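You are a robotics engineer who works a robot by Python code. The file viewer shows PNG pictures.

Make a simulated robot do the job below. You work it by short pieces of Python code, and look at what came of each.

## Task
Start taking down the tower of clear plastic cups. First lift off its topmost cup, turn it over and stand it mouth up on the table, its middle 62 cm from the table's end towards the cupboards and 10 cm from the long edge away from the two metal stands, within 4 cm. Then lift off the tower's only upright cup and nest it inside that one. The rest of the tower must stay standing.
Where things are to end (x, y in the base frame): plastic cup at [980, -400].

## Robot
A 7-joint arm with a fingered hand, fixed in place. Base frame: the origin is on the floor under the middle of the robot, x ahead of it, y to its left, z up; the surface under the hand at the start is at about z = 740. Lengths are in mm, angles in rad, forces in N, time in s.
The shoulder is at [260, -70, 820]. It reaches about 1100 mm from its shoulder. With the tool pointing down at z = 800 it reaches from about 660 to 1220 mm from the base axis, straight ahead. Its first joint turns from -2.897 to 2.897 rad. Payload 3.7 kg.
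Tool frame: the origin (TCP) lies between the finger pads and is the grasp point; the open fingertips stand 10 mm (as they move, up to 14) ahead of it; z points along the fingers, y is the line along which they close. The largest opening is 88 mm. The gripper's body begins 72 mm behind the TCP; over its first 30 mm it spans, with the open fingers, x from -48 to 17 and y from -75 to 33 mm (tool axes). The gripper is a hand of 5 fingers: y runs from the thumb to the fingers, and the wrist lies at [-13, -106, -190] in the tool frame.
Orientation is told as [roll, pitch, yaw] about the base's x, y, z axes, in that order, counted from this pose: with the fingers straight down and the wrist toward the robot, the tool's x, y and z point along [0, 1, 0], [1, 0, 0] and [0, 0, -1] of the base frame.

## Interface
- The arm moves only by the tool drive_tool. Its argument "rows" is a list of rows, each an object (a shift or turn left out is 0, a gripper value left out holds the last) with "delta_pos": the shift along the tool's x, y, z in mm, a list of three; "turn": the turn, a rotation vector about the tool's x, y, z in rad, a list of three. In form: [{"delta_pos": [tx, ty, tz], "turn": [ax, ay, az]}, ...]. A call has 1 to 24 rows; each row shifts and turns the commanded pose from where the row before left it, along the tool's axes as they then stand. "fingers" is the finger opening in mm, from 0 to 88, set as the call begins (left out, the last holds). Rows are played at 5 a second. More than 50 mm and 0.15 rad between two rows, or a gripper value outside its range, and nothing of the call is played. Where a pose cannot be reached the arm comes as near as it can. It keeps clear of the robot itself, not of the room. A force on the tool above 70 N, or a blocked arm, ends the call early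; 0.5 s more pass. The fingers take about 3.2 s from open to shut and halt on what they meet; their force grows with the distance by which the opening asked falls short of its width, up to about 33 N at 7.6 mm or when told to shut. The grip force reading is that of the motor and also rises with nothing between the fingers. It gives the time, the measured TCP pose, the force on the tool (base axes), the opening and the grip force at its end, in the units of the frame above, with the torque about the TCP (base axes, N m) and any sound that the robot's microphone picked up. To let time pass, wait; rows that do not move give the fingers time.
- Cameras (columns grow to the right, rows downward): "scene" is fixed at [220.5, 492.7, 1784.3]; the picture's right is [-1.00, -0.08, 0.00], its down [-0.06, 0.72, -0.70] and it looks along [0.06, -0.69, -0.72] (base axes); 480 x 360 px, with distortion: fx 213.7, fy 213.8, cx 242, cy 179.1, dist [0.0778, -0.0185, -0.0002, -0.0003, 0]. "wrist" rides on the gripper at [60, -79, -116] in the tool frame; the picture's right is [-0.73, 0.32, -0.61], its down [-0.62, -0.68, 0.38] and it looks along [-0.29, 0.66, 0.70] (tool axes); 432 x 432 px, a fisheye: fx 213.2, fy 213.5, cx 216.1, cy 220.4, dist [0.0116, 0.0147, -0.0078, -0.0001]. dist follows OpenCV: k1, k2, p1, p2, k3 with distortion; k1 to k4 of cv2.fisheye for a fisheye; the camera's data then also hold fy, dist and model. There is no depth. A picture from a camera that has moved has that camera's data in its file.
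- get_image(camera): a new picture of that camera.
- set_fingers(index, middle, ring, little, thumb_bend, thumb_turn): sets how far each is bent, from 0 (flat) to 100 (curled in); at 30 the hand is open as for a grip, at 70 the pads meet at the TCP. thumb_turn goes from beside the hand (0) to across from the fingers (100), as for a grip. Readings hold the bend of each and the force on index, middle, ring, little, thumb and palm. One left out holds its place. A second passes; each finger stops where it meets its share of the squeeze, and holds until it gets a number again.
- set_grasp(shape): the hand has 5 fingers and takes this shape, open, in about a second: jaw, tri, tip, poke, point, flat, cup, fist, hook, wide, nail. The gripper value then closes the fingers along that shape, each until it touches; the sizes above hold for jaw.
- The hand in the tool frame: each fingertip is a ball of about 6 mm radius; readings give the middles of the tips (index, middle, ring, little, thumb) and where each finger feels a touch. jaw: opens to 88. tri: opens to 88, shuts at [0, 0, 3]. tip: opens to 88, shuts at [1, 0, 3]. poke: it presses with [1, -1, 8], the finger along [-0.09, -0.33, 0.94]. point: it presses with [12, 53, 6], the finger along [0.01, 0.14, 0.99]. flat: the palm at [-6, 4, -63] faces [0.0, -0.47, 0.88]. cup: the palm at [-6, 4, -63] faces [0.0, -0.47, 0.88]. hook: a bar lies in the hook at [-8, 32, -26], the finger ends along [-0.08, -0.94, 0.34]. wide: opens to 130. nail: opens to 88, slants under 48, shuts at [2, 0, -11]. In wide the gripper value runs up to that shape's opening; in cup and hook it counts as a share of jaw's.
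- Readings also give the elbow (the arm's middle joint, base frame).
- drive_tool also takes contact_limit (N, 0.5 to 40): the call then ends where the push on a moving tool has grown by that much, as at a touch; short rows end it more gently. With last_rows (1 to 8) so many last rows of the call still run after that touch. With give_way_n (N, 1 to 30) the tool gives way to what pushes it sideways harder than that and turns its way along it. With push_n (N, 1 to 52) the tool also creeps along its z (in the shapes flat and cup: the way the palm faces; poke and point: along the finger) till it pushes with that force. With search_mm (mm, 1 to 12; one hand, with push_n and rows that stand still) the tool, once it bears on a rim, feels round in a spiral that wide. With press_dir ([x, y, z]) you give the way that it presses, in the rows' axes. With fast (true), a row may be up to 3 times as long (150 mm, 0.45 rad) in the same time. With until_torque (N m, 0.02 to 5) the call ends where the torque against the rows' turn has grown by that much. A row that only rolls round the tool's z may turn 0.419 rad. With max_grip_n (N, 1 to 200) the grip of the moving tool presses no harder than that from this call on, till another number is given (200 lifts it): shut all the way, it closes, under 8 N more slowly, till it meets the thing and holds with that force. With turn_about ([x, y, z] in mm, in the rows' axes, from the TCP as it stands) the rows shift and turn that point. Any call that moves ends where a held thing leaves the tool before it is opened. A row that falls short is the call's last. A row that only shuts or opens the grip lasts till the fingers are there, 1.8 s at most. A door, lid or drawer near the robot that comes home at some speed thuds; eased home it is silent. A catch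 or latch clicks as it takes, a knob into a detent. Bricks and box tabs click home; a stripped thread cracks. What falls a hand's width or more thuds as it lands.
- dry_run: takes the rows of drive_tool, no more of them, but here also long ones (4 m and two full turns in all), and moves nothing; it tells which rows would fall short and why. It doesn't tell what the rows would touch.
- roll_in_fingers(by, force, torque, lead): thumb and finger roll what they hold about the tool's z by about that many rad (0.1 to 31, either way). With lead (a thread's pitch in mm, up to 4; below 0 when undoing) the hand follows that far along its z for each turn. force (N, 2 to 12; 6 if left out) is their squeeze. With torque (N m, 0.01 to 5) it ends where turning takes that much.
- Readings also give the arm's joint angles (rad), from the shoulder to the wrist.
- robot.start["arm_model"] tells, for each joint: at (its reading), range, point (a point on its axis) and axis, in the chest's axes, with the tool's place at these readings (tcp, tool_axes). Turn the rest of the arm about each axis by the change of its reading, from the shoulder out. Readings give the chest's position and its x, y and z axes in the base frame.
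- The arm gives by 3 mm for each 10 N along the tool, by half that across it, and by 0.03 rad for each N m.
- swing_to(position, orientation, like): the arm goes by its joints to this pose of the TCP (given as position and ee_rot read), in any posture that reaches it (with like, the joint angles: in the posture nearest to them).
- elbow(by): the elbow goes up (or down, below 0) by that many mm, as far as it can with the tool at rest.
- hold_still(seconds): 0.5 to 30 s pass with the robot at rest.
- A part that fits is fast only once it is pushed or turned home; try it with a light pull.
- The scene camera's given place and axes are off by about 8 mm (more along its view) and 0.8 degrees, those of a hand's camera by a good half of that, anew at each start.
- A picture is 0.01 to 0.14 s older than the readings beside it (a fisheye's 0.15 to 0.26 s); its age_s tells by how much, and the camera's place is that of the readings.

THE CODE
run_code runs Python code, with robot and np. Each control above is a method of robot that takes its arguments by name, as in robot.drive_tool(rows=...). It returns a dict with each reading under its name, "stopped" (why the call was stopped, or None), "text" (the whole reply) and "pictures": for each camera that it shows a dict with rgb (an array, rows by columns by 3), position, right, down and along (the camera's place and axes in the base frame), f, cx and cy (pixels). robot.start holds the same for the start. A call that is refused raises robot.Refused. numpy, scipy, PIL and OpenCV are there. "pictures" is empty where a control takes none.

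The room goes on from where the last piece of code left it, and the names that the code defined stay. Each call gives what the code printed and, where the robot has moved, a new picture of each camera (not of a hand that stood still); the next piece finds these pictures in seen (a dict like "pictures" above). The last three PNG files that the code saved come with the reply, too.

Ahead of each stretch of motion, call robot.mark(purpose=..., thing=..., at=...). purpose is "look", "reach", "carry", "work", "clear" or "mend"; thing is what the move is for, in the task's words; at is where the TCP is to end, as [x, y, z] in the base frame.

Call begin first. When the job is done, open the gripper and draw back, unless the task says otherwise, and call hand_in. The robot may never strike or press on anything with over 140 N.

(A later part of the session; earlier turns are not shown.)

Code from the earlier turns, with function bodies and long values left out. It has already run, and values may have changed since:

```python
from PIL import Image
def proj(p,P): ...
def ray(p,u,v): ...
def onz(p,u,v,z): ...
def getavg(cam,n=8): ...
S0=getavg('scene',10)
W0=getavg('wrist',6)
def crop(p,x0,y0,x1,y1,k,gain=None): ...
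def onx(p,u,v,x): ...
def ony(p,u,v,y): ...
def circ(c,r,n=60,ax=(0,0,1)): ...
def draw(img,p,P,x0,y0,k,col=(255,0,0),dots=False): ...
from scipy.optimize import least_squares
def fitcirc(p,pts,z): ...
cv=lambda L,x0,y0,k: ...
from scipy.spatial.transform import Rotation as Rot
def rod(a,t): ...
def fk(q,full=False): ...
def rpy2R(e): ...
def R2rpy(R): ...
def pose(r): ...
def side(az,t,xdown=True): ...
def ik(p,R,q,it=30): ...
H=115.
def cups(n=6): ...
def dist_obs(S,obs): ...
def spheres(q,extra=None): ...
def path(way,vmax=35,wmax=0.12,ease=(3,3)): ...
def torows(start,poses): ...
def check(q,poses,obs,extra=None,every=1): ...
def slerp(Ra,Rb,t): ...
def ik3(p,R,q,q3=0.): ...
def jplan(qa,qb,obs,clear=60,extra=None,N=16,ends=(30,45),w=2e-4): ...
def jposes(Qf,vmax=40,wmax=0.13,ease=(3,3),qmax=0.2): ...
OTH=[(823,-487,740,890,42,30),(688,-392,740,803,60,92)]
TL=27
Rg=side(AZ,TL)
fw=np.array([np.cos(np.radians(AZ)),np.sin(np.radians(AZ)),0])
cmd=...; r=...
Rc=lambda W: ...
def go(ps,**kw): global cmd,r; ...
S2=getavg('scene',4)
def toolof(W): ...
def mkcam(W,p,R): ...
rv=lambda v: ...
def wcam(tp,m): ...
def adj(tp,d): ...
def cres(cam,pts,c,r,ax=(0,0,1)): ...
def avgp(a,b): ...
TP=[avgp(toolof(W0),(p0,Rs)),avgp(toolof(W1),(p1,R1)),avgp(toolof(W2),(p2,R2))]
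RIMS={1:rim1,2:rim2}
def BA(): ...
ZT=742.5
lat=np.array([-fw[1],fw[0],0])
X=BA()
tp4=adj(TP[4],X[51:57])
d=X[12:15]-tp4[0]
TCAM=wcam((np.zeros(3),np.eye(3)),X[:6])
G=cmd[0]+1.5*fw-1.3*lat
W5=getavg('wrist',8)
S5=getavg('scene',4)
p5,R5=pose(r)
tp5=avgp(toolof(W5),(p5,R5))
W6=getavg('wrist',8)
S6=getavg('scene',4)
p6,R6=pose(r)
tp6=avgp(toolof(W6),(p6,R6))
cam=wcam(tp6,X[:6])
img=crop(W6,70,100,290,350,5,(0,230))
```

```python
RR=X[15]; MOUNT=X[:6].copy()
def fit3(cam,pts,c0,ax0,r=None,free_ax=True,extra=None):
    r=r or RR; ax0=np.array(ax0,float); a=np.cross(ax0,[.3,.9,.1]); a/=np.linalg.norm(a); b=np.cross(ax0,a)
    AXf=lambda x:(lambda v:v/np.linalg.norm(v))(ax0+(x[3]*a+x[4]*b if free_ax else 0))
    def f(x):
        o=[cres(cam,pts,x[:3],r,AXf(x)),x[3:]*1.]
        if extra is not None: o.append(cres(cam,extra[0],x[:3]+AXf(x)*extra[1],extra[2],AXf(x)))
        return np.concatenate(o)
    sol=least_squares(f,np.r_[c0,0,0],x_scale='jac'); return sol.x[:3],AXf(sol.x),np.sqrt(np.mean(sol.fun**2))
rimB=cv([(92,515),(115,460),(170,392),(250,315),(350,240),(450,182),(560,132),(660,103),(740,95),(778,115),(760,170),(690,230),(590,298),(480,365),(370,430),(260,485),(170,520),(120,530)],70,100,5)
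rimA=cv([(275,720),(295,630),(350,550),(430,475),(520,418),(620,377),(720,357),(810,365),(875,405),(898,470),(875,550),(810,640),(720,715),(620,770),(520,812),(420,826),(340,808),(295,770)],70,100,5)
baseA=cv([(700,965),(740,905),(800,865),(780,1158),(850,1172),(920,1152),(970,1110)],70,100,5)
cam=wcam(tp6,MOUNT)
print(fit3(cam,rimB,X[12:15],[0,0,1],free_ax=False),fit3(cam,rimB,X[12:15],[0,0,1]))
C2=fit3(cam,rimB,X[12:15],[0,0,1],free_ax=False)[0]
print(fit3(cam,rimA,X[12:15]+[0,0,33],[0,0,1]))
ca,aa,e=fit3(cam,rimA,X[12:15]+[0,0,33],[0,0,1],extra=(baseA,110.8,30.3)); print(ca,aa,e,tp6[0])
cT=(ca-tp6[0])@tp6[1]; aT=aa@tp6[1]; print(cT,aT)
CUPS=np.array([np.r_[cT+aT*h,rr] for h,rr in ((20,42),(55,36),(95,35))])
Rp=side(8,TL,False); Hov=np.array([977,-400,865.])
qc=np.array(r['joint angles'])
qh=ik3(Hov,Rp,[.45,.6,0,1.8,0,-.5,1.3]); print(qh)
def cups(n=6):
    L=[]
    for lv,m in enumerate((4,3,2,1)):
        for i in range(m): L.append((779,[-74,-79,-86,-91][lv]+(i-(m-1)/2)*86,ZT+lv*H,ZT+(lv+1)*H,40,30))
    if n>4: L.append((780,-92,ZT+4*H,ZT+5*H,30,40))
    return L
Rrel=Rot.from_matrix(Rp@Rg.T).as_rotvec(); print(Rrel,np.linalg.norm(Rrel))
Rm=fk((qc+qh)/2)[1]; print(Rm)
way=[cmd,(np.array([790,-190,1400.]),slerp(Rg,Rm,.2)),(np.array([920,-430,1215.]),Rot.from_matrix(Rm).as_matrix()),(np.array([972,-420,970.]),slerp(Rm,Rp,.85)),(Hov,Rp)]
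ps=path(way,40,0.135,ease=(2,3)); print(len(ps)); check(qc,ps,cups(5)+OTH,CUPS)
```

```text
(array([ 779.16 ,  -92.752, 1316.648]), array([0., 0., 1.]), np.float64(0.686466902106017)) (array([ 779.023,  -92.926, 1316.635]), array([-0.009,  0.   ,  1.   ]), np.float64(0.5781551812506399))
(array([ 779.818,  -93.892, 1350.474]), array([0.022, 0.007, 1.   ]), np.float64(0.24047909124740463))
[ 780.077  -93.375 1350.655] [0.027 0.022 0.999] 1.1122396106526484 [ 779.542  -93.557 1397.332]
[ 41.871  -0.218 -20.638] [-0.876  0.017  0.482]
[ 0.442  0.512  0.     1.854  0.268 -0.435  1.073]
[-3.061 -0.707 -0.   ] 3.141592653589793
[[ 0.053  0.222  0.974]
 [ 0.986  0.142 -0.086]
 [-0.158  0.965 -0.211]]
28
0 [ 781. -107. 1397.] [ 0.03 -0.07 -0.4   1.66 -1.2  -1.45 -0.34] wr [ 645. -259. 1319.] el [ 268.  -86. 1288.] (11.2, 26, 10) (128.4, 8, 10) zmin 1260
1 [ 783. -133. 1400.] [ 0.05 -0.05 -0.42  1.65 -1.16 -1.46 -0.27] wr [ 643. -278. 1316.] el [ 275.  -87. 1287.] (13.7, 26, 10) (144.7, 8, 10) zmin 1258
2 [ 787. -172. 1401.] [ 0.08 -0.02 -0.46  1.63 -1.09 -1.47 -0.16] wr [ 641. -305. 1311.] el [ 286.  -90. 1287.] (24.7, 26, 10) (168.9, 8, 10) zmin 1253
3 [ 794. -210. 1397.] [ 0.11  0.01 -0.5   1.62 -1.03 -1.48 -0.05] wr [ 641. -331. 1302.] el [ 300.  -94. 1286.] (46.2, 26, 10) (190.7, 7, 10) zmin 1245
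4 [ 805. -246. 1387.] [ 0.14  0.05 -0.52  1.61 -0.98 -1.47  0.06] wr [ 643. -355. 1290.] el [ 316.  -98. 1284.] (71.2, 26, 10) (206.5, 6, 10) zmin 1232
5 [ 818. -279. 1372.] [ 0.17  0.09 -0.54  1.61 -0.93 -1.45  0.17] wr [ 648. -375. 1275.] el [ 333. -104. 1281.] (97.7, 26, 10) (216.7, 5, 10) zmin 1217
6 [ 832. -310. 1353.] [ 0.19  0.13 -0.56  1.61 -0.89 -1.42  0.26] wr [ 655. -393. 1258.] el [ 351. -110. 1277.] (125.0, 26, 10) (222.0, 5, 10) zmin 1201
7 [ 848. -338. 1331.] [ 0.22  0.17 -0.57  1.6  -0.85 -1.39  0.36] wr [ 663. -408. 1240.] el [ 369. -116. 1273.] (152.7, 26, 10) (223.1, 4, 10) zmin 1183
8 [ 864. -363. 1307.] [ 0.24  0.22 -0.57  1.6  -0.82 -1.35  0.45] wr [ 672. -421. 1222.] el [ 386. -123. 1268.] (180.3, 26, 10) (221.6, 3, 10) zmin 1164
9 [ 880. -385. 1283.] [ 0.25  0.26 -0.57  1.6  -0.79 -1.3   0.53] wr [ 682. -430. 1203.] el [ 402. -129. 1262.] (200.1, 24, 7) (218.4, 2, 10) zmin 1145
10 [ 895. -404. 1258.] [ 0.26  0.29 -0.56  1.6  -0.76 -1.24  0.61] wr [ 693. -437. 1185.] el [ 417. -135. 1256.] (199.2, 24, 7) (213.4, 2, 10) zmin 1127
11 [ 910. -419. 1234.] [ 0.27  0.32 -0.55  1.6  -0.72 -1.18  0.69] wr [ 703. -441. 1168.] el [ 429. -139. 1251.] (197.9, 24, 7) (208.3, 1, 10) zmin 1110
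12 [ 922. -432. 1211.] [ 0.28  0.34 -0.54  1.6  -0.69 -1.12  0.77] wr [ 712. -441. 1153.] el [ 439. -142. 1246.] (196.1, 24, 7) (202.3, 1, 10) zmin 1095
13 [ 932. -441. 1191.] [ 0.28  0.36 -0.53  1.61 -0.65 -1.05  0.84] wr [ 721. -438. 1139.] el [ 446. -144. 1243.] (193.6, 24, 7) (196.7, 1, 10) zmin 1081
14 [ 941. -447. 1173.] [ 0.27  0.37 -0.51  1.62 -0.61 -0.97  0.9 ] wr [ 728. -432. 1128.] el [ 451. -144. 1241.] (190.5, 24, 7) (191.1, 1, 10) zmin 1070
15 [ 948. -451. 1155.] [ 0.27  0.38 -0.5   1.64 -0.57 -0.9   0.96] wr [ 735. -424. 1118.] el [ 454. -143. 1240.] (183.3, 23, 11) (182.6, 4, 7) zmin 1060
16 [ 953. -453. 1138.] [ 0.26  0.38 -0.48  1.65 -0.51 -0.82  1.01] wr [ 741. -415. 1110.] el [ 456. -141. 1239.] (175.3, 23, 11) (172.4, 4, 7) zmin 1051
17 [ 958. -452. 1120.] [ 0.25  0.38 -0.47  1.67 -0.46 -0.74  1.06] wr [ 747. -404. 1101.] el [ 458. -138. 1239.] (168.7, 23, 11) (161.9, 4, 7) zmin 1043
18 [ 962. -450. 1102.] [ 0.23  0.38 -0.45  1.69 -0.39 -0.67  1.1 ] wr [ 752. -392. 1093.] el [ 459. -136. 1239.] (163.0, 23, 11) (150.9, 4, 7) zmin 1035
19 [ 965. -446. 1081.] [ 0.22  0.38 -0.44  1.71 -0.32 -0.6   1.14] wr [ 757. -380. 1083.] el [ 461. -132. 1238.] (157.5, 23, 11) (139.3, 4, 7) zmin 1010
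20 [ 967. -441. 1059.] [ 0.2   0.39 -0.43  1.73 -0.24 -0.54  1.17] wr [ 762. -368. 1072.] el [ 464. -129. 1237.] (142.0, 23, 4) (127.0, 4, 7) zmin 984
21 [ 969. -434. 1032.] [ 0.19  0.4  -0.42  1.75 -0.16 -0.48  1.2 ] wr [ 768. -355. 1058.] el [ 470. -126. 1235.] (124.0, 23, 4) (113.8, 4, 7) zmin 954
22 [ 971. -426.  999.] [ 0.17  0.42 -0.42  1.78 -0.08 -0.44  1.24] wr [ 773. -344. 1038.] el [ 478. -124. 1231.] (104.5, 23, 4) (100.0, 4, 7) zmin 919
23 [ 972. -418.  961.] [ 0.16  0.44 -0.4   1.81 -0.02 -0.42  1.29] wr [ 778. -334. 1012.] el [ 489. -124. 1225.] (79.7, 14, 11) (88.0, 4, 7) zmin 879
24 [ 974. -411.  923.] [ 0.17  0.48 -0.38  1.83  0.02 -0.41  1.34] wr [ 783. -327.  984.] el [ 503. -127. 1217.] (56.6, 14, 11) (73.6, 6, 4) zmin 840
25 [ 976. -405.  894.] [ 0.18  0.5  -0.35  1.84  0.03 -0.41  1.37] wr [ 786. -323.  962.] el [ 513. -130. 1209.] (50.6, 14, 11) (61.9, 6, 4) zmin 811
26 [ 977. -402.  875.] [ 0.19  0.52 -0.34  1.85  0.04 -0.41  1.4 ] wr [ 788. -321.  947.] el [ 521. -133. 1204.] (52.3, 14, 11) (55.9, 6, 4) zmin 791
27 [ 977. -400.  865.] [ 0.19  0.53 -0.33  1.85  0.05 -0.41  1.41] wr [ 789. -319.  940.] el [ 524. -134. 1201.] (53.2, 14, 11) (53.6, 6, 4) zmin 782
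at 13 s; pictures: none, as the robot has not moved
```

```python
Rp=side(10,TL,False)
rr_=Rot.from_matrix(Rp@Rg.T).as_rotvec()
if (rv(rr_*.5)@Rg)[1,0]<0: rr_=-rr_
Rf=lambda t:rv(rr_*t)@Rg
way=[cmd,(np.array([792,-190,1400.]),Rf(.13)),(np.array([900,-375,1245.]),Rf(.52)),(np.array([972,-402,990.]),Rf(1))]
ps=path(way,42,0.147,ease=(2,2)); print(len(ps)); check(qc,ps,cups(5)+OTH,CUPS,every=2)
dr=robot.dry_run(rows=torows(cmd,ps))['text']; print(dr)
if 'every row' in dr:
    go(ps,fingers=58,max_grip_n=3)
    W7=getavg('wrist',8); S7=getavg('scene',4); r7=r; p7,R7=pose(r); tp7=avgp(toolof(W7),(p7,R7))
    Image.fromarray(crop(W7,0,0,432,432,3)).save('a.png')
    Image.fromarray(crop(S7,65,100,265,270,6)).save('c.png')
```

```text
24
0 [ 781. -106. 1397.] [ 0.03 -0.07 -0.39  1.66 -1.18 -1.45 -0.35] wr [ 646. -257. 1317.] el [ 268.  -86. 1288.] (11.1, 26, 10) (126.2, 8, 10) zmin 1259
2 [ 787. -162. 1401.] [ 0.06 -0.03 -0.45  1.67 -1.01 -1.48 -0.21] wr [ 647. -292. 1296.] el [ 284.  -89. 1287.] (20.6, 26, 10) (155.1, 8, 10) zmin 1238
4 [ 802. -224. 1393.] [ 0.1   0.02 -0.49  1.7  -0.81 -1.47 -0.04] wr [ 654. -322. 1266.] el [ 307.  -93. 1285.] (53.5, 26, 10) (178.8, 7, 10) zmin 1208
6 [ 825. -278. 1367.] [ 0.12  0.08 -0.5   1.73 -0.62 -1.43  0.11] wr [ 668. -338. 1228.] el [ 332.  -98. 1281.] (92.5, 26, 10) (185.2, 6, 10) zmin 1171
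8 [ 853. -322. 1328.] [ 0.14  0.14 -0.49  1.76 -0.45 -1.35  0.24] wr [ 686. -343. 1189.] el [ 358. -102. 1276.] (132.3, 24, 10) (180.3, 6, 10) zmin 1131
10 [ 881. -356. 1281.] [ 0.14  0.19 -0.47  1.79 -0.28 -1.24  0.36] wr [ 705. -341. 1153.] el [ 383. -106. 1270.] (126.5, 24, 7) (156.9, 7, 7) zmin 1095
12 [ 907. -381. 1231.] [ 0.15  0.23 -0.44  1.8  -0.14 -1.11  0.47] wr [ 722. -333. 1125.] el [ 402. -108. 1264.] (118.4, 24, 7) (134.8, 7, 7) zmin 1067
14 [ 927. -396. 1182.] [ 0.15  0.26 -0.41  1.81 -0.01 -0.94  0.58] wr [ 736. -323. 1106.] el [ 415. -109. 1260.] (112.2, 23, 7) (117.0, 6, 7) zmin 1048
16 [ 942. -404. 1133.] [ 0.16  0.28 -0.38  1.81  0.1  -0.76  0.69] wr [ 747. -315. 1093.] el [ 424. -111. 1257.] (100.8, 23, 7) (103.0, 6, 7) zmin 1035
18 [ 954. -407. 1085.] [ 0.18  0.3  -0.34  1.8   0.18 -0.56  0.82] wr [ 758. -312. 1085.] el [ 433. -114. 1253.] (95.2, 23, 7) (94.6, 6, 7) zmin 1011
20 [ 964. -405. 1038.] [ 0.23  0.33 -0.28  1.78  0.21 -0.36  0.97] wr [ 769. -315. 1076.] el [ 443. -123. 1248.] (97.3, 23, 7) (93.1, 6, 7) zmin 957
22 [ 971. -403.  998.] [ 0.33  0.36 -0.16  1.75  0.18 -0.2   1.13] wr [ 779. -325. 1067.] el [ 450. -142. 1242.] (102.9, 23, 4) (98.7, 5, 7) zmin 915
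23 [ 972. -402.  990.] [ 0.36  0.36 -0.12  1.75  0.17 -0.17  1.16] wr [ 781. -328. 1065.] el [ 451. -147. 1241.] (103.5, 11, 11) (100.5, 5, 7) zmin 907
every row is in reach
fingertips at the last pose, as now bent (base frame): [[982.0, -438.0, 994.0], [976.0, -438.0, 982.0], [966.0, -436.0, 970.0], [952.0, -439.0, 963.0], [966.0, -364.0, 990.0]]
time: 18.5
position: [970.4, -402.6, 991.8]
ee_rot: [1.102, 0.0, -1.394]
ft_force: [0.2, 0.5, 0.1]
moment: [0.02, 0.01, 0.02]
opening: 60.2
grasp_force: 3.4
shape: jaw
bend: [43.0, 43.0, 45.0, 49.0, 42.0, 99.0]
finger forces: [1.3, 1.0, 0.3, 0.1, 2.6, 0.0]
fingertips: [[4.6, 36.3, 2.7], [-8.9, 36.1, 2.6], [-22.8, 32.8, 0.4], [-37.0, 32.2, -10.3], [0.8, -36.0, 2.9]]
touch: [[5.2, 30.4, 3.6], [-8.5, 30.7, 3.6], -, -, [-0.2, -31.1, 2.7]]
joint angles: [0.391, 0.358, -0.091, 1.751, 0.204, -0.168, 1.119]
elbow: [448.1, -149.6, 1243.4]
joints allow a turn about the tool's z of: [2.793, -6.283]
chest position: [262.0, 0.1, 819.0]
chest axes: [[1.0, 0.0001, -0.0012], [-0.0001, 1.0, 0.0008], [0.0012, -0.0008, 1.0]]
cmd [ 972. -402.  990.] [ 1.1    0.    -1.396]
at 18 s; pictures: scene, wrist, a.png, c.png
```

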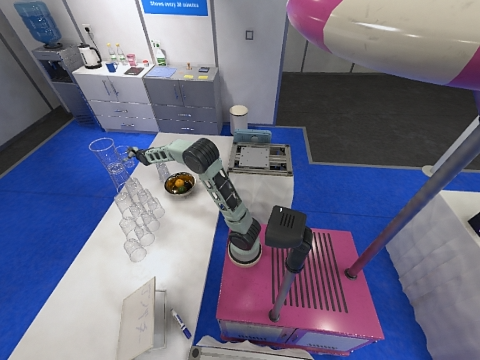

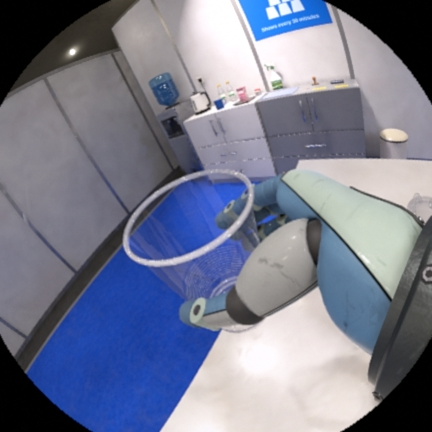

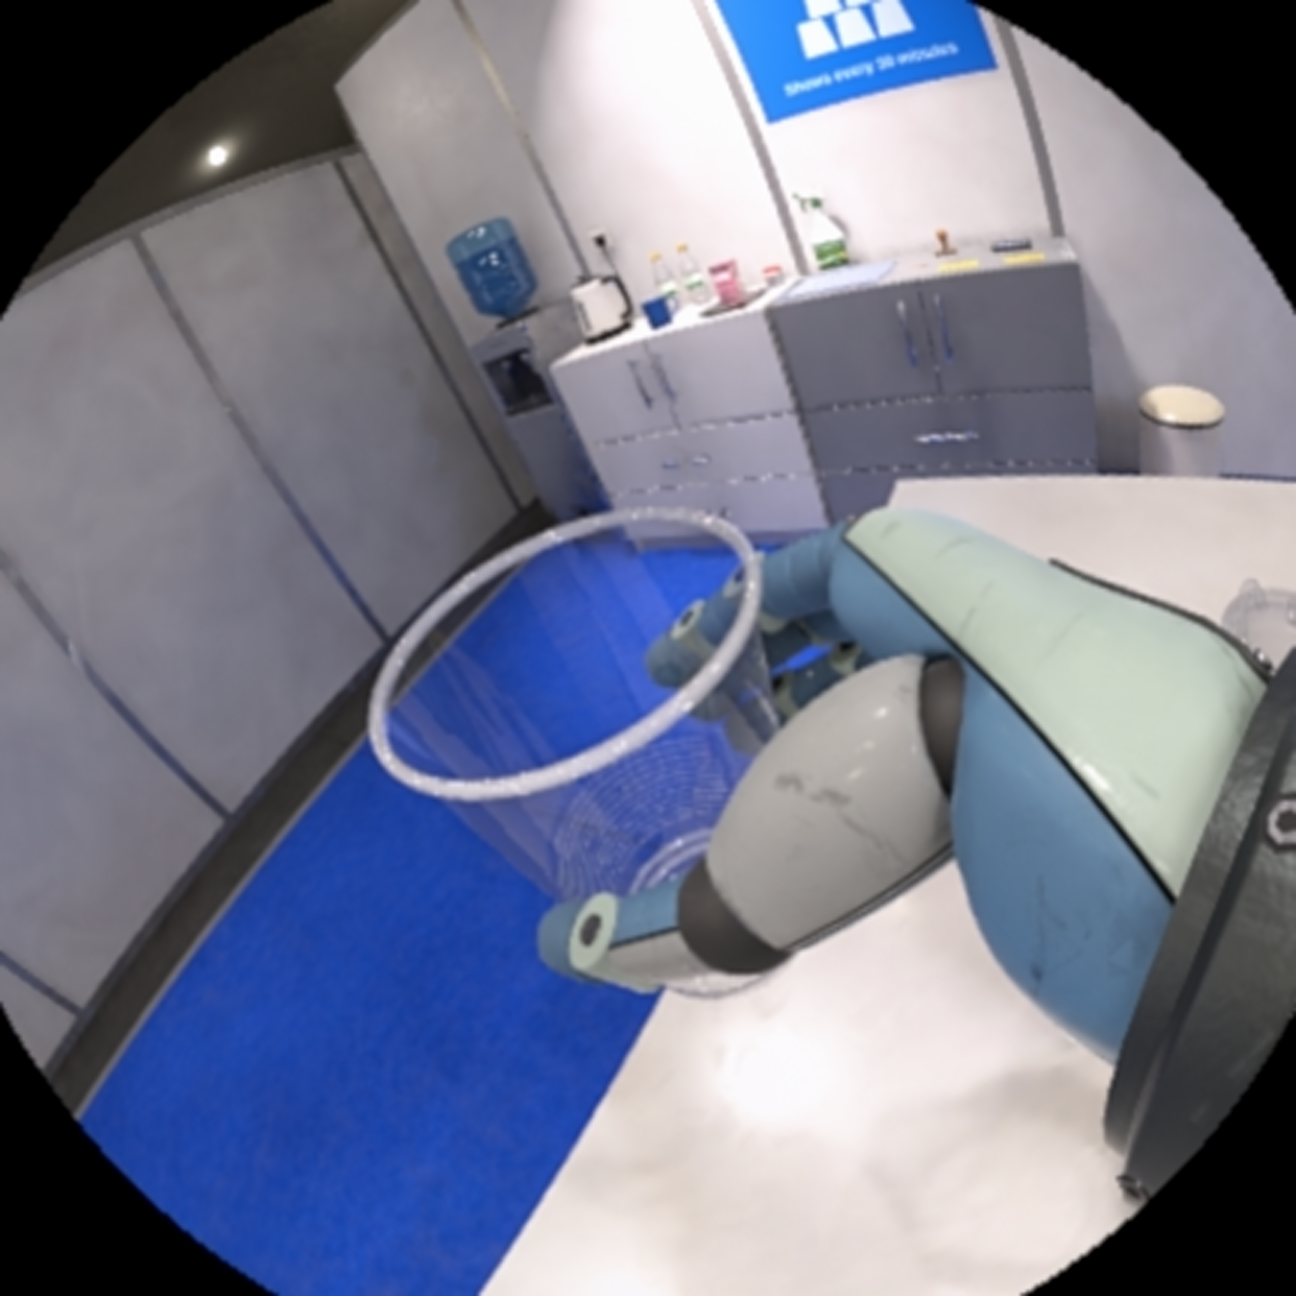

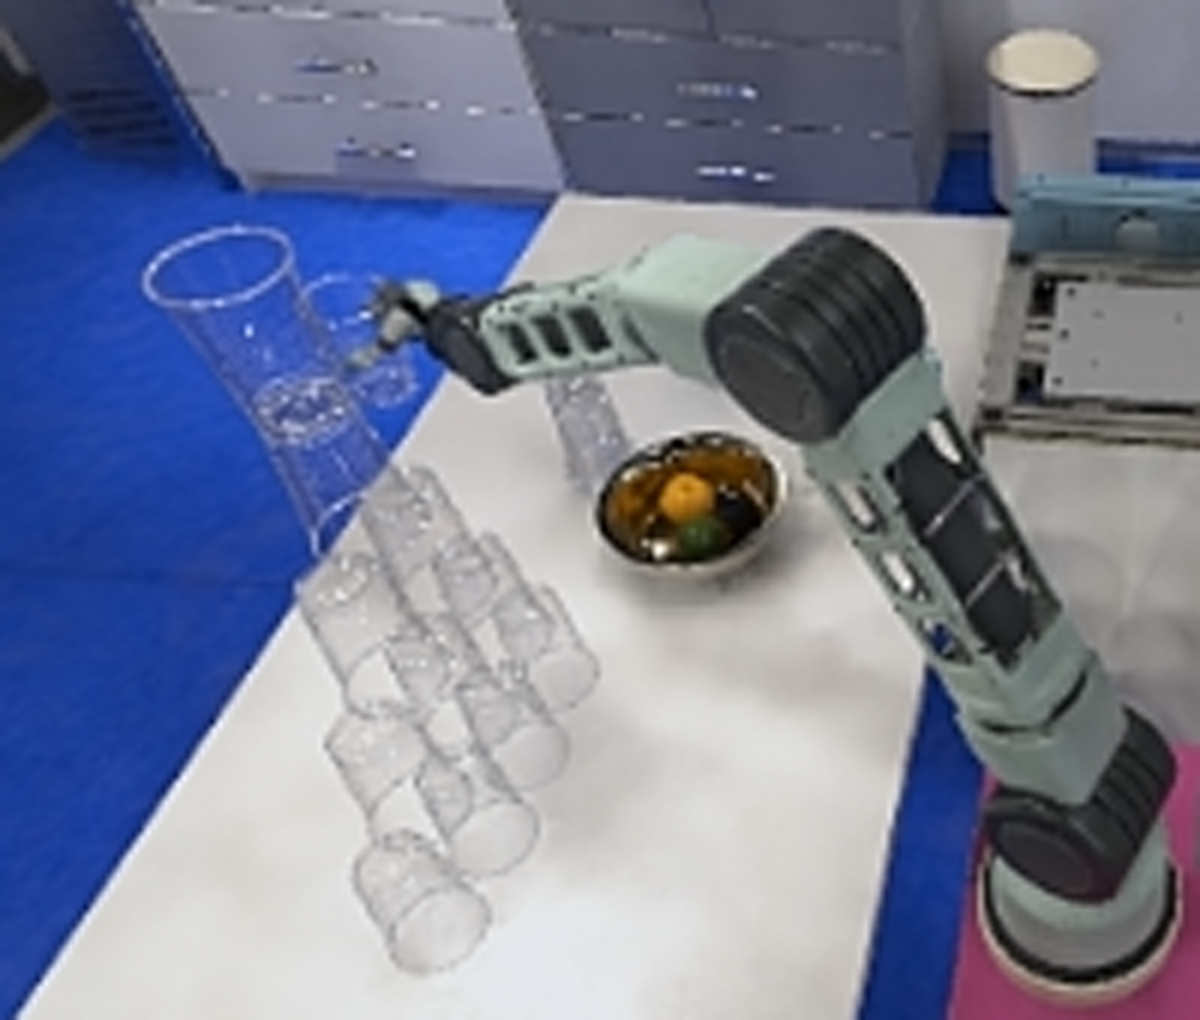

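```python
c7=wcam(tp7,MOUNT); c0=wcam(TP[0],MOUNT); SC=mkcam(S0,S0['position']+X[6:9],rv(X[9:12])@Rc(S0))
from scipy.ndimage import map_coordinates
def edgept(W,u,v,n,ch=0):
    t=np.linspace(-5,5,101); n=np.array(n,float)/np.linalg.norm(n)
    a=map_coordinates(W['rgb'][...,ch],[v+t*n[1],u+t*n[0]],order=1); m=(a[:10].mean()+a[-10:].mean())/2; i=np.abs(a-m).argmin(); return u+t[i]*n[0],v+t[i]*n[1]
e7=[edgept(W7,u,v,(1,.6)) for u,v in cv([(650,1015),(590,1118),(540,1200),(492,1278)],0,0,3)]
e0=[edgept(W0,u,v,(-.6,1)) for u,v in cv([(30,450),(300,703),(560,890),(800,1030)],0,0,3)]
for z in (735,740,745):
    print(z,[onz(c7,*e,z)[:2].round(1) for e in e7],[onz(c0,*e,z)[:2].round(1) for e in e0])
    print('  corner',onz(c7,*cv([(895,479)],0,0,3)[0],z),onz(c0,*cv([(952,1102)],0,0,3)[0],z),onz(SC,*cv([(563,194)],65,100,6)[0],z))
def snap(W,cam,c,r,ax,n=36,half=5,ch=None,sig=1.2,sign=1):
    from scipy.ndimage import gaussian_filter
    g=gaussian_filter(W['rgb'].mean(2) if ch is None else W['rgb'][...,ch],sig)
    q=proj(cam,circ(c,r,n*4+1,ax)); out=[]
    for i in range(0,n*4,4):
        e=q[i+1]-q[i]; nn=np.array([-e[1],e[0]])/np.linalg.norm(e); t=np.linspace(-half,half,81)
        a=sign*map_coordinates(g,[q[i,1]+t*nn[1],q[i,0]+t*nn[0]],order=3); j=a.argmax()
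        if 3<j<77: out.append(q[i]+t[j]*nn)
    return np.array(out)
pts=snap(W7,TCAM,cT,RR,aT,ch=0); print(len(pts))
c_,a_,e=fit3(TCAM,pts,cT,aT); k=np.abs(cres(TCAM,pts,c_,RR,a_))<1; c_,a_,e=fit3(TCAM,pts[k],cT,aT); print(c_,a_,e,tp7[1]@a_)
img=crop(W7,115,160,285,340,7); Image.fromarray(img).save('b.png')
draw(img,TCAM,circ(c_,RR,ax=a_),115,160,7); draw(img,TCAM,circ(c_+a_*110.8,30.3,ax=a_),115,160,7)
Image.fromarray(img).save('a.png')
Bp2=cv([(597,510),(612,475),(650,447),(700,433),(750,440),(780,470),(775,515),(740,548),(690,565),(640,562),(608,540)],65,100,6)
for z in (780,790,800,810):
    c=fitcirc(SC,Bp2,z)[0]; w=[onz(c0,u/3,v/3,z)[:2] for u,v in [(370,1290),(430,1282),(490,1288),(515,1294)]]
    print(z,c,[round(np.linalg.norm(a-c[:2])-c[2],1) for a in w])
print(fitcirc(c0,cv([(180,400),(210,320),(270,265),(340,255),(400,275),(180,460),(230,530)],160,372,10),744))
```

```text
735 [array([1080.6, -392. ]), array([1080.3, -318.2]), array([1079.9, -258.7]), array([1079.6, -199.4])] [array([1080.2,  201.3]), array([1080.1, -108.9]), array([1080.6, -354.3]), array([1080.7, -669.4])]
  corner [ 1086.468 -1024.088   735.   ] [ 1077.757 -1036.21    735.   ] [ 1086.486 -1035.015   735.   ]
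740 [array([1077.9, -391.3]), array([1077.7, -318.5]), array([1077.2, -259.9]), array([1076.9, -201.4])] [array([1078.3,  197.4]), array([1078.3, -109.4]), array([1078.8, -352. ]), array([1078.8, -663.7])]
  corner [ 1083.692 -1014.589   740.   ] [ 1075.922 -1026.349   740.   ] [ 1082.398 -1027.738   740.   ]
745 [array([1075.2, -390.6]), array([1075. , -318.9]), array([1074.5, -261. ]), array([1074.2, -203.4])] [array([1076.5,  193.5]), array([1076.4, -109.8]), array([1076.9, -349.7]), array([1077. , -657.9])]
  corner [ 1080.916 -1005.089   745.   ] [ 1074.087 -1016.489   745.   ] [ 1078.311 -1020.461   745.   ]
36
[ 41.751  -0.277 -22.117] [-0.875 -0.004  0.484] 0.22666989228784987 [ 0.034  0.009 -0.999]
780 [ 709.509 -422.536   98.119] [np.float64(4.0), np.float64(-12.4), np.float64(-25.3), np.float64(-26.9)]
790 [ 704.706 -413.404   97.146] [np.float64(5.2), np.float64(-7.4), np.float64(-16.9), np.float64(-17.7)]
800 [ 699.903 -404.273   96.174] [np.float64(7.4), np.float64(-1.6), np.float64(-8.3), np.float64(-8.5)]
810 [ 695.099 -395.141   95.201] [np.float64(10.4), np.float64(4.7), np.float64(0.5), np.float64(0.7)]
(array([ 829.655, -481.072,   37.633]), np.float64(1.836500528246745))
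at 18 s; pictures: b.png, a.png
```

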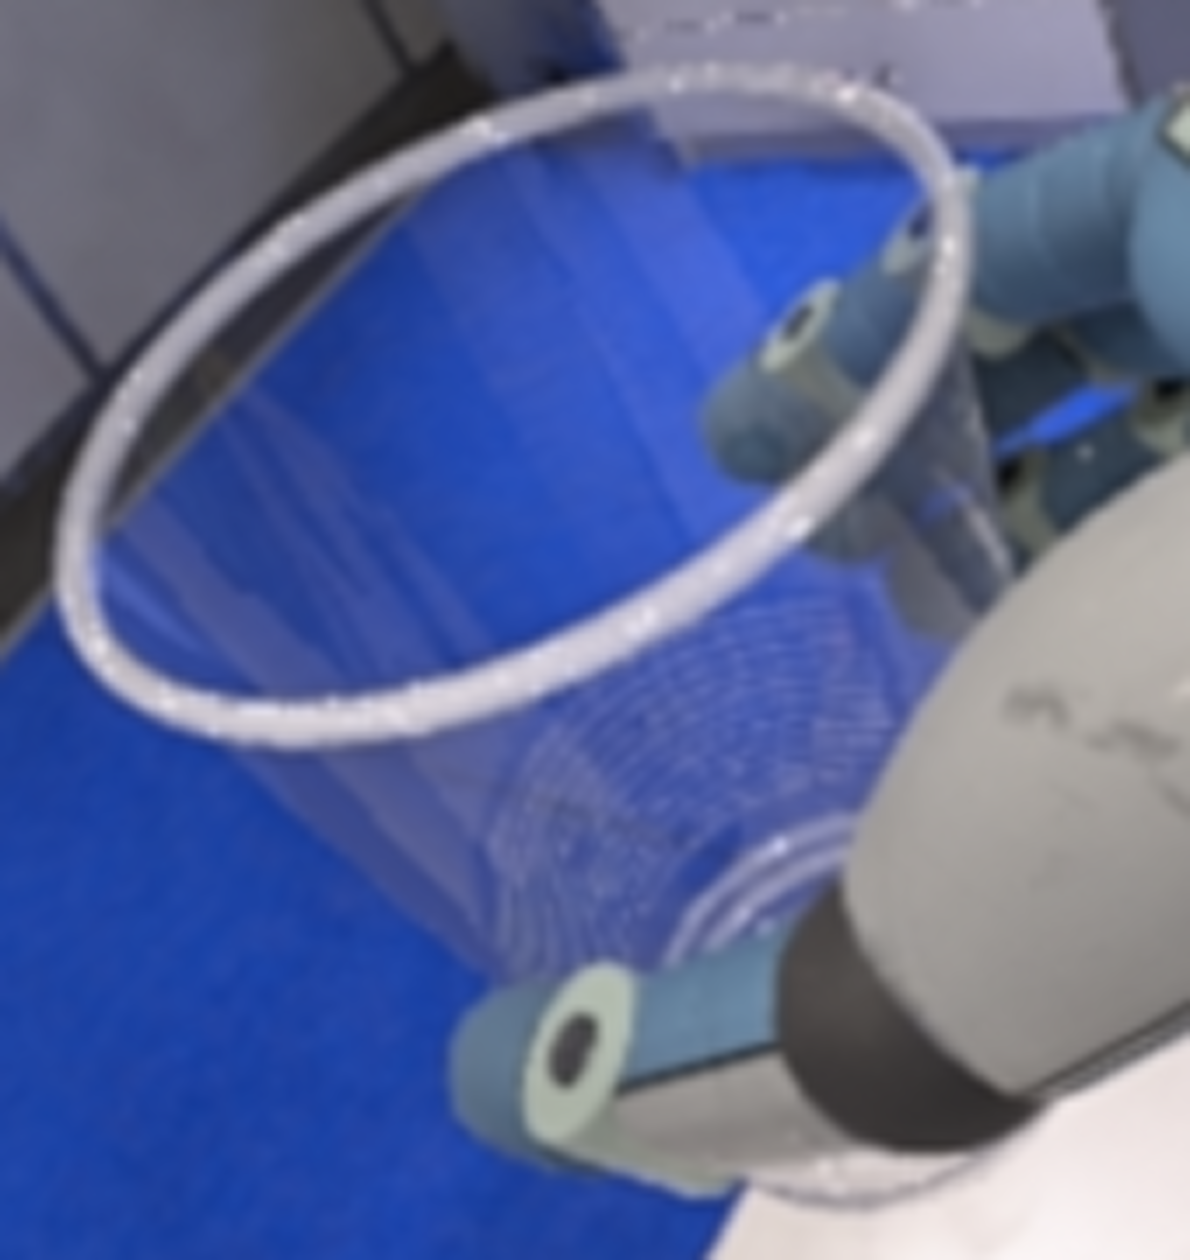

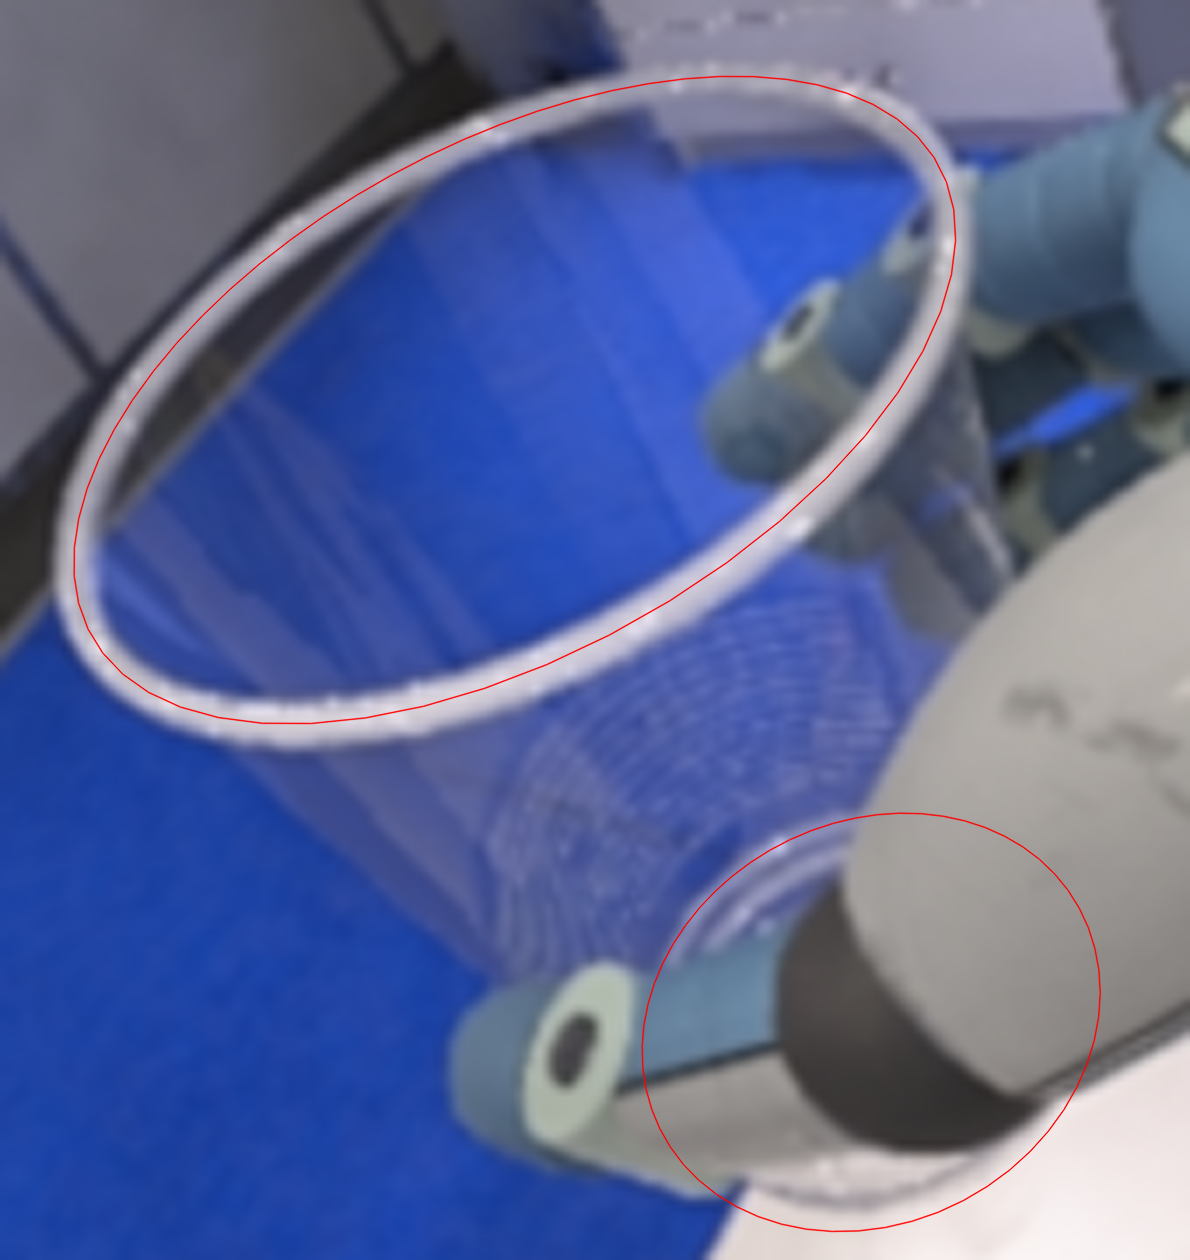

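```python
cT,aT=c_,a_
OTH=[(829,-481,740,890,42,31),(695,-395,740,810,60,96)]
Rp=side(9,29,False); print(Rp@aT)
baseT=cT+aT*113.7; off=Rp@baseT; print(off)
PL=np.array([980.5,-400,741])-off-[0,0,1.5]; print(PL)
ps=path([cmd,(PL+[0,0,14],Rp)],32,0.1,ease=(1,3)); check(np.array(r['joint angles']),ps+[(PL,Rp)],cups(5)+OTH)
go(ps)
W8=getavg('wrist',6); S8=getavg('scene',4); r8=r; p8,R8=pose(r); tp8=avgp(toolof(W8),(p8,R8))
Image.fromarray(crop(W8,0,0,432,432,3)).save('a.png')
Image.fromarray(crop(S8,105,140,215,230,11)).save('c.png')
```

```text
[-0.001  0.003 -1.   ]
[  0.683   0.796 -66.46 ]
[ 979.817 -400.796  805.96 ]
0 [ 973. -402.  976.] [ 0.39  0.38 -0.09  1.76  0.21 -0.19  1.12] wr [ 782. -328. 1051.] el [ 455. -153. 1238.] (87.2, 11, 11) (98.8, 5, 7) zmin 943
1 [ 974. -402.  947.] [ 0.39  0.41 -0.08  1.79  0.2  -0.25  1.13] wr [ 784. -327. 1024.] el [ 466. -158. 1231.] (66.5, 11, 11) (93.7, 7, 4) zmin 915
2 [ 975. -401.  919.] [ 0.4   0.44 -0.07  1.81  0.2  -0.3   1.13] wr [ 786. -326.  997.] el [ 478. -164. 1224.] (51.6, 11, 11) (81.8, 7, 4) zmin 887
3 [ 977. -401.  891.] [ 0.4   0.48 -0.07  1.83  0.19 -0.35  1.14] wr [ 788. -325.  969.] el [ 491. -170. 1215.] (43.9, 14, 11) (73.0, 6, 4) zmin 859
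4 [ 978. -401.  862.] [ 0.4   0.51 -0.06  1.84  0.19 -0.4   1.14] wr [ 790. -324.  942.] el [ 505. -176. 1205.] (43.0, 14, 11) (65.7, 6, 4) zmin 830
5 [ 979. -401.  841.] [ 0.4   0.54 -0.06  1.85  0.19 -0.43  1.15] wr [ 792. -324.  922.] el [ 515. -180. 1197.] (42.4, 14, 11) (62.4, 5, 4) zmin 809
6 [ 979. -401.  827.] [ 0.4   0.57 -0.06  1.86  0.19 -0.46  1.15] wr [ 793. -323.  908.] el [ 523. -183. 1191.] (42.0, 14, 11) (55.0, 8, 12) zmin 795
7 [ 980. -401.  820.] [ 0.4   0.58 -0.06  1.86  0.19 -0.47  1.15] wr [ 793. -323.  901.] el [ 526. -184. 1188.] (36.2, 23, 12) (48.6, 8, 12) zmin 788
8 [ 980. -401.  806.] [ 0.4   0.6  -0.05  1.86  0.18 -0.49  1.16] wr [ 793. -323.  887.] el [ 533. -188. 1182.] (22.8, 23, 12) (35.2, 8, 12) zmin 774
time: 20.5
position: [979.8, -401.9, 820.6]
ee_rot: [1.064, 0.005, -1.41]
ft_force: [0.0, -0.8, -0.1]
moment: [0.0, 0.04, -0.02]
opening: 60.0
grasp_force: 3.5
shape: jaw
bend: [43.0, 43.0, 45.0, 49.0, 42.0, 99.0]
finger forces: [1.4, 1.0, 0.3, 0.1, 2.6, 0.0]
fingertips: [[4.6, 36.3, 2.7], [-8.9, 36.1, 2.6], [-22.8, 32.8, 0.4], [-37.0, 32.2, -10.3], [0.8, -36.0, 2.9]]
touch: [[4.9, 30.9, 3.9], [-7.6, 31.5, 4.2], -, -, [0.3, -32.1, 1.9]]
joint angles: [0.394, 0.571, -0.066, 1.859, 0.171, -0.461, 1.171]
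elbow: [521.6, -181.2, 1187.9]
joints allow a turn about the tool's z of: [3.316, -5.585]
chest position: [262.0, -0.0, 818.9]
chest axes: [[1.0, 0.0, -0.0013], [0.0, 1.0, 0.0008], [0.0013, -0.0008, 1.0]]
cmd [ 979.817 -400.796  819.96 ] [ 1.065  0.    -1.414]
at 21 s; pictures: scene, wrist, a.png, c.png
```

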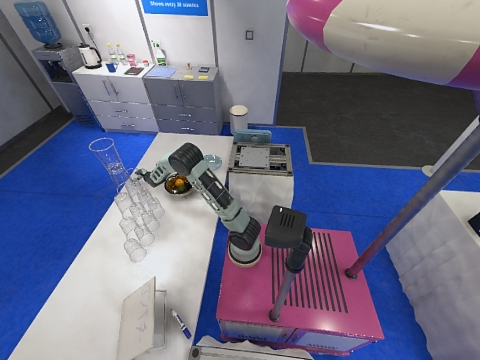

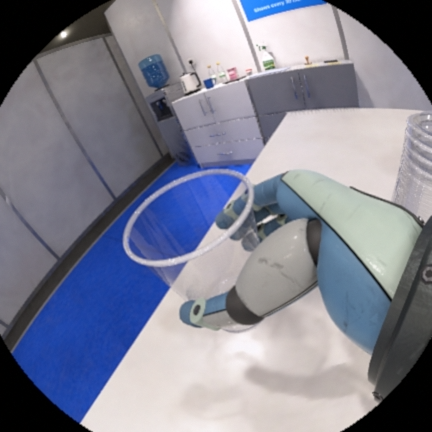

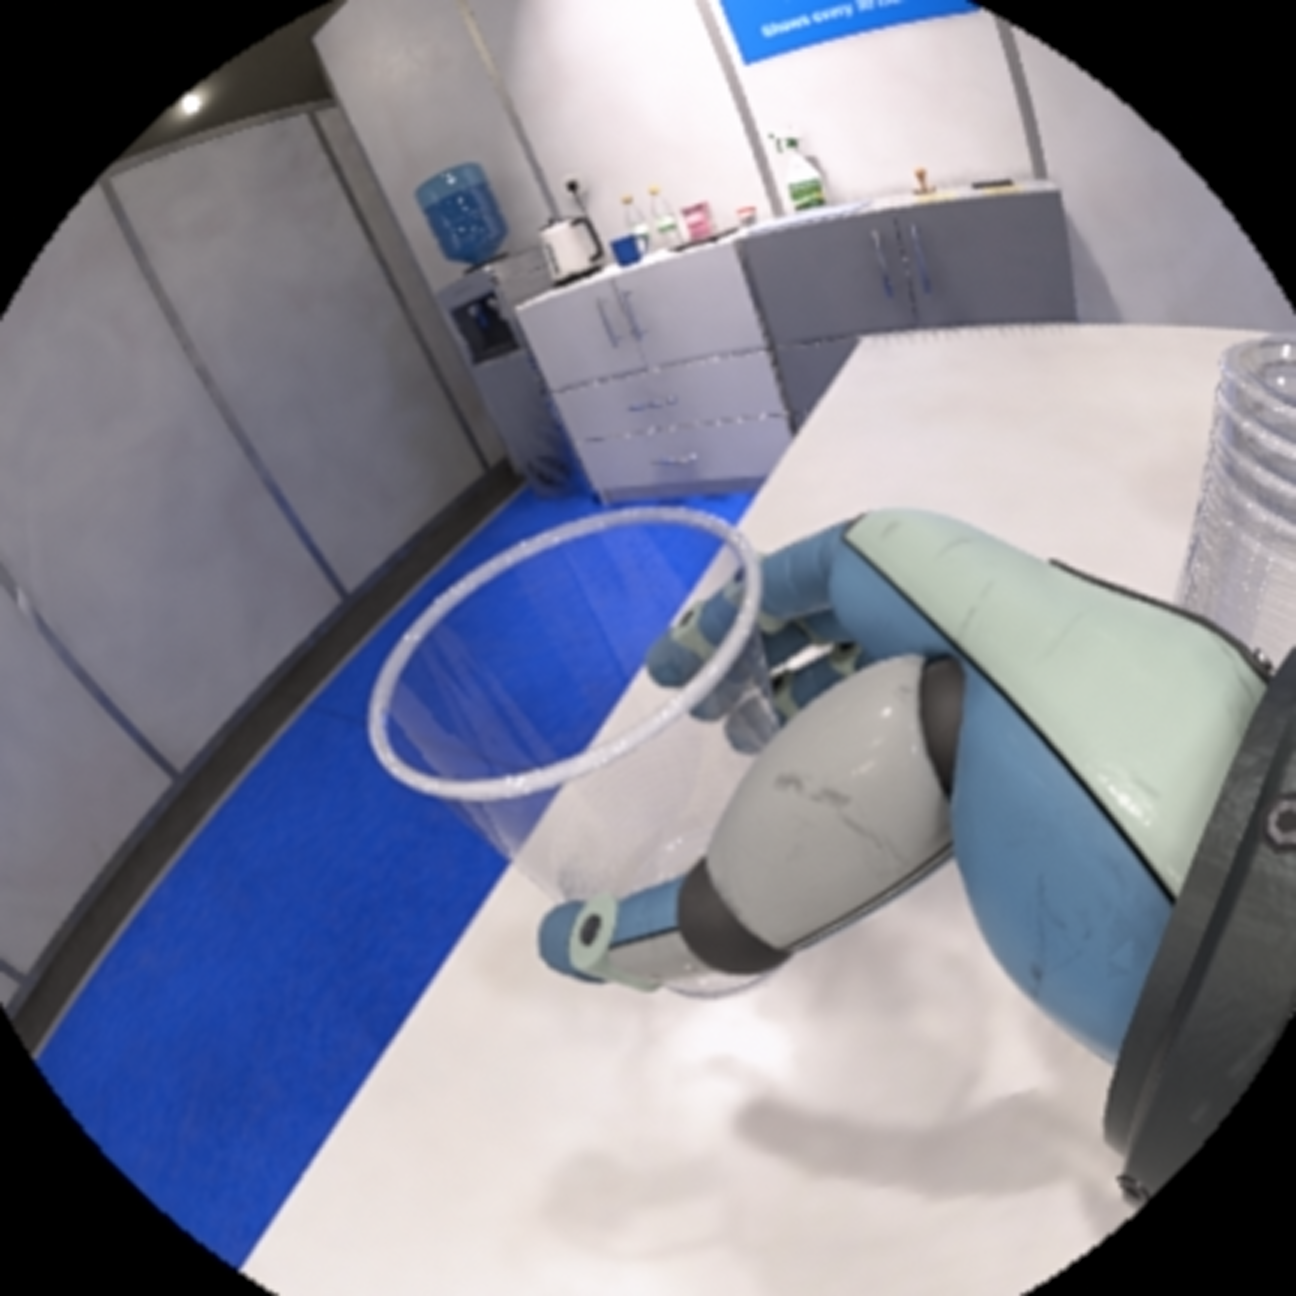

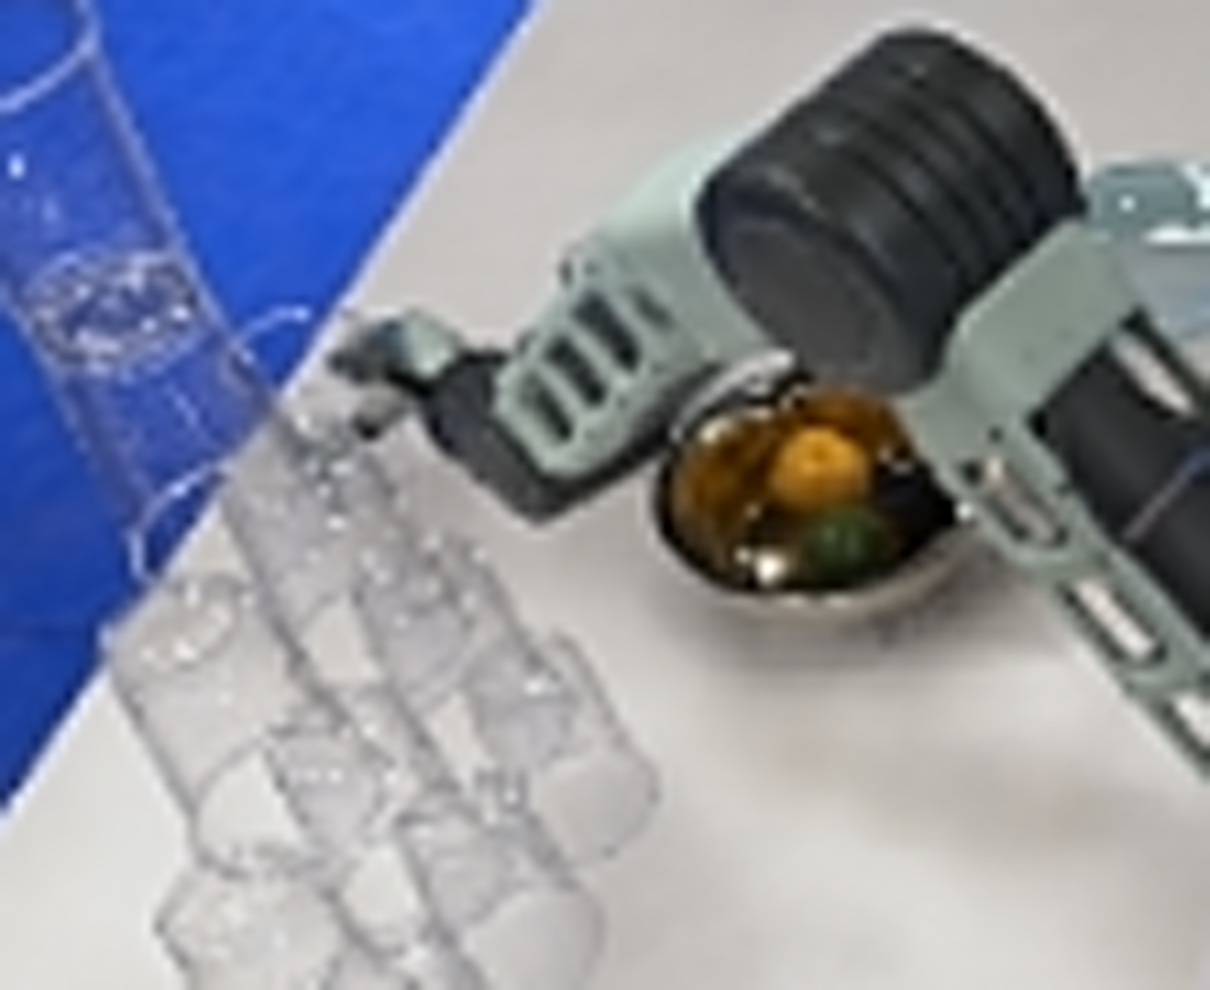

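```python
c8=wcam(tp8,MOUNT)
e8=[edgept(W8,u,v,(1,.7)) for u,v in cv([(780,458),(490,890),(400,1030),(320,1150),(255,1245)],0,0,3)]
for z in (735,740,745): print(z,[onz(c8,*e,z)[:2].round(1) for e in e8])
st_=cmd[0].copy(); dz=np.cumsum([3,3,2.5,1.5,1.2,1.2,1.2,1.2,1.2,1.2,1.2])
go([(st_-[0,0,d],Rp) for d in dz],contact_limit=2)
W9=getavg('wrist',6); r9=r; p9,R9=pose(r); tp9=avgp(toolof(W9),(p9,R9))
def rimfit(W,cam,c,a,free=True,**kw):
    for _ in range(2):
        pts=snap(W,cam,c,RR,a,**kw); c1,a1,e=fit3(cam,pts,c,a,free_ax=free)
        for th in (2,1,.7):
            k=np.abs(cres(cam,pts,c1,RR,a1))<th; c1,a1,e=fit3(cam,pts[k],c1,a1,free_ax=free)
        c,a=c1,a1
    return c,a,e,int(k.sum())
o=rimfit(W9,TCAM,cT,aT,ch=0); print(o,tp9[0]+tp9[1]@o[0],tp9[1]@o[1])
Image.fromarray(np.hstack([crop(W8,115,160,285,360,4),crop(W9,115,160,285,360,4)])).save('a.png')
```

```text
735 [array([1084.6, -738.4]), array([1082.9, -386.7]), array([1082.3, -318.8]), array([1082.1, -259.2]), array([1081.9, -206.5])]
740 [array([1079.8, -728. ]), array([1078.1, -385.5]), array([1077.6, -319.4]), array([1077.4, -261.3]), array([1077.2, -210. ])]
745 [array([1075. , -717.6]), array([1073.4, -384.3]), array([1072.8, -319.9]), array([1072.7, -263.4]), array([1072.5, -213.6])]
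time: 23.4
position: [978.3, -401.1, 804.4]
ee_rot: [1.064, 0.005, -1.41]
ft_force: [0.0, -0.7, -0.7]
moment: [0.03, 0.03, 0.02]
opening: 58.5
grasp_force: 3.1
shape: jaw
bend: [43.0, 43.0, 46.0, 49.0, 43.0, 99.0]
finger forces: [1.2, 0.9, 0.3, 0.0, 2.4, 0.0]
fingertips: [[4.6, 36.3, 2.7], [-8.9, 36.1, 2.6], [-22.8, 32.8, 0.4], [-37.0, 32.2, -10.3], [0.3, -36.0, 2.2]]
touch: [[5.2, 30.9, 3.1], [-7.6, 31.6, 4.1], [-22.3, 28.9, 0.3], -, [-0.1, -31.4, 2.2]]
joint angles: [0.401, 0.595, -0.059, 1.869, 0.164, -0.492, 1.176]
elbow: [528.8, -189.6, 1184.4]
joints allow a turn about the tool's z of: [3.316, -5.585]
chest position: [262.0, -0.0, 818.9]
chest axes: [[1.0, 0.0, -0.0012], [0.0, 1.0, 0.0008], [0.0012, -0.0008, 1.0]]
stopped in row 11: the force on the tool changed by as much as was asked; the commanded pose now lies on the row's line, as far along as the tool got
cmd [ 979.817 -400.796  801.56 ] [ 1.065  0.    -1.414]
(array([ 43.874,  -0.529, -24.065]), array([-0.871, -0.001,  0.492]), np.float64(0.157923424591661), 33) [ 978.642 -400.926  855.211] [ 0.005  0.007 -1.   ]
at 23 s; pictures: scene, wrist, a.png
```

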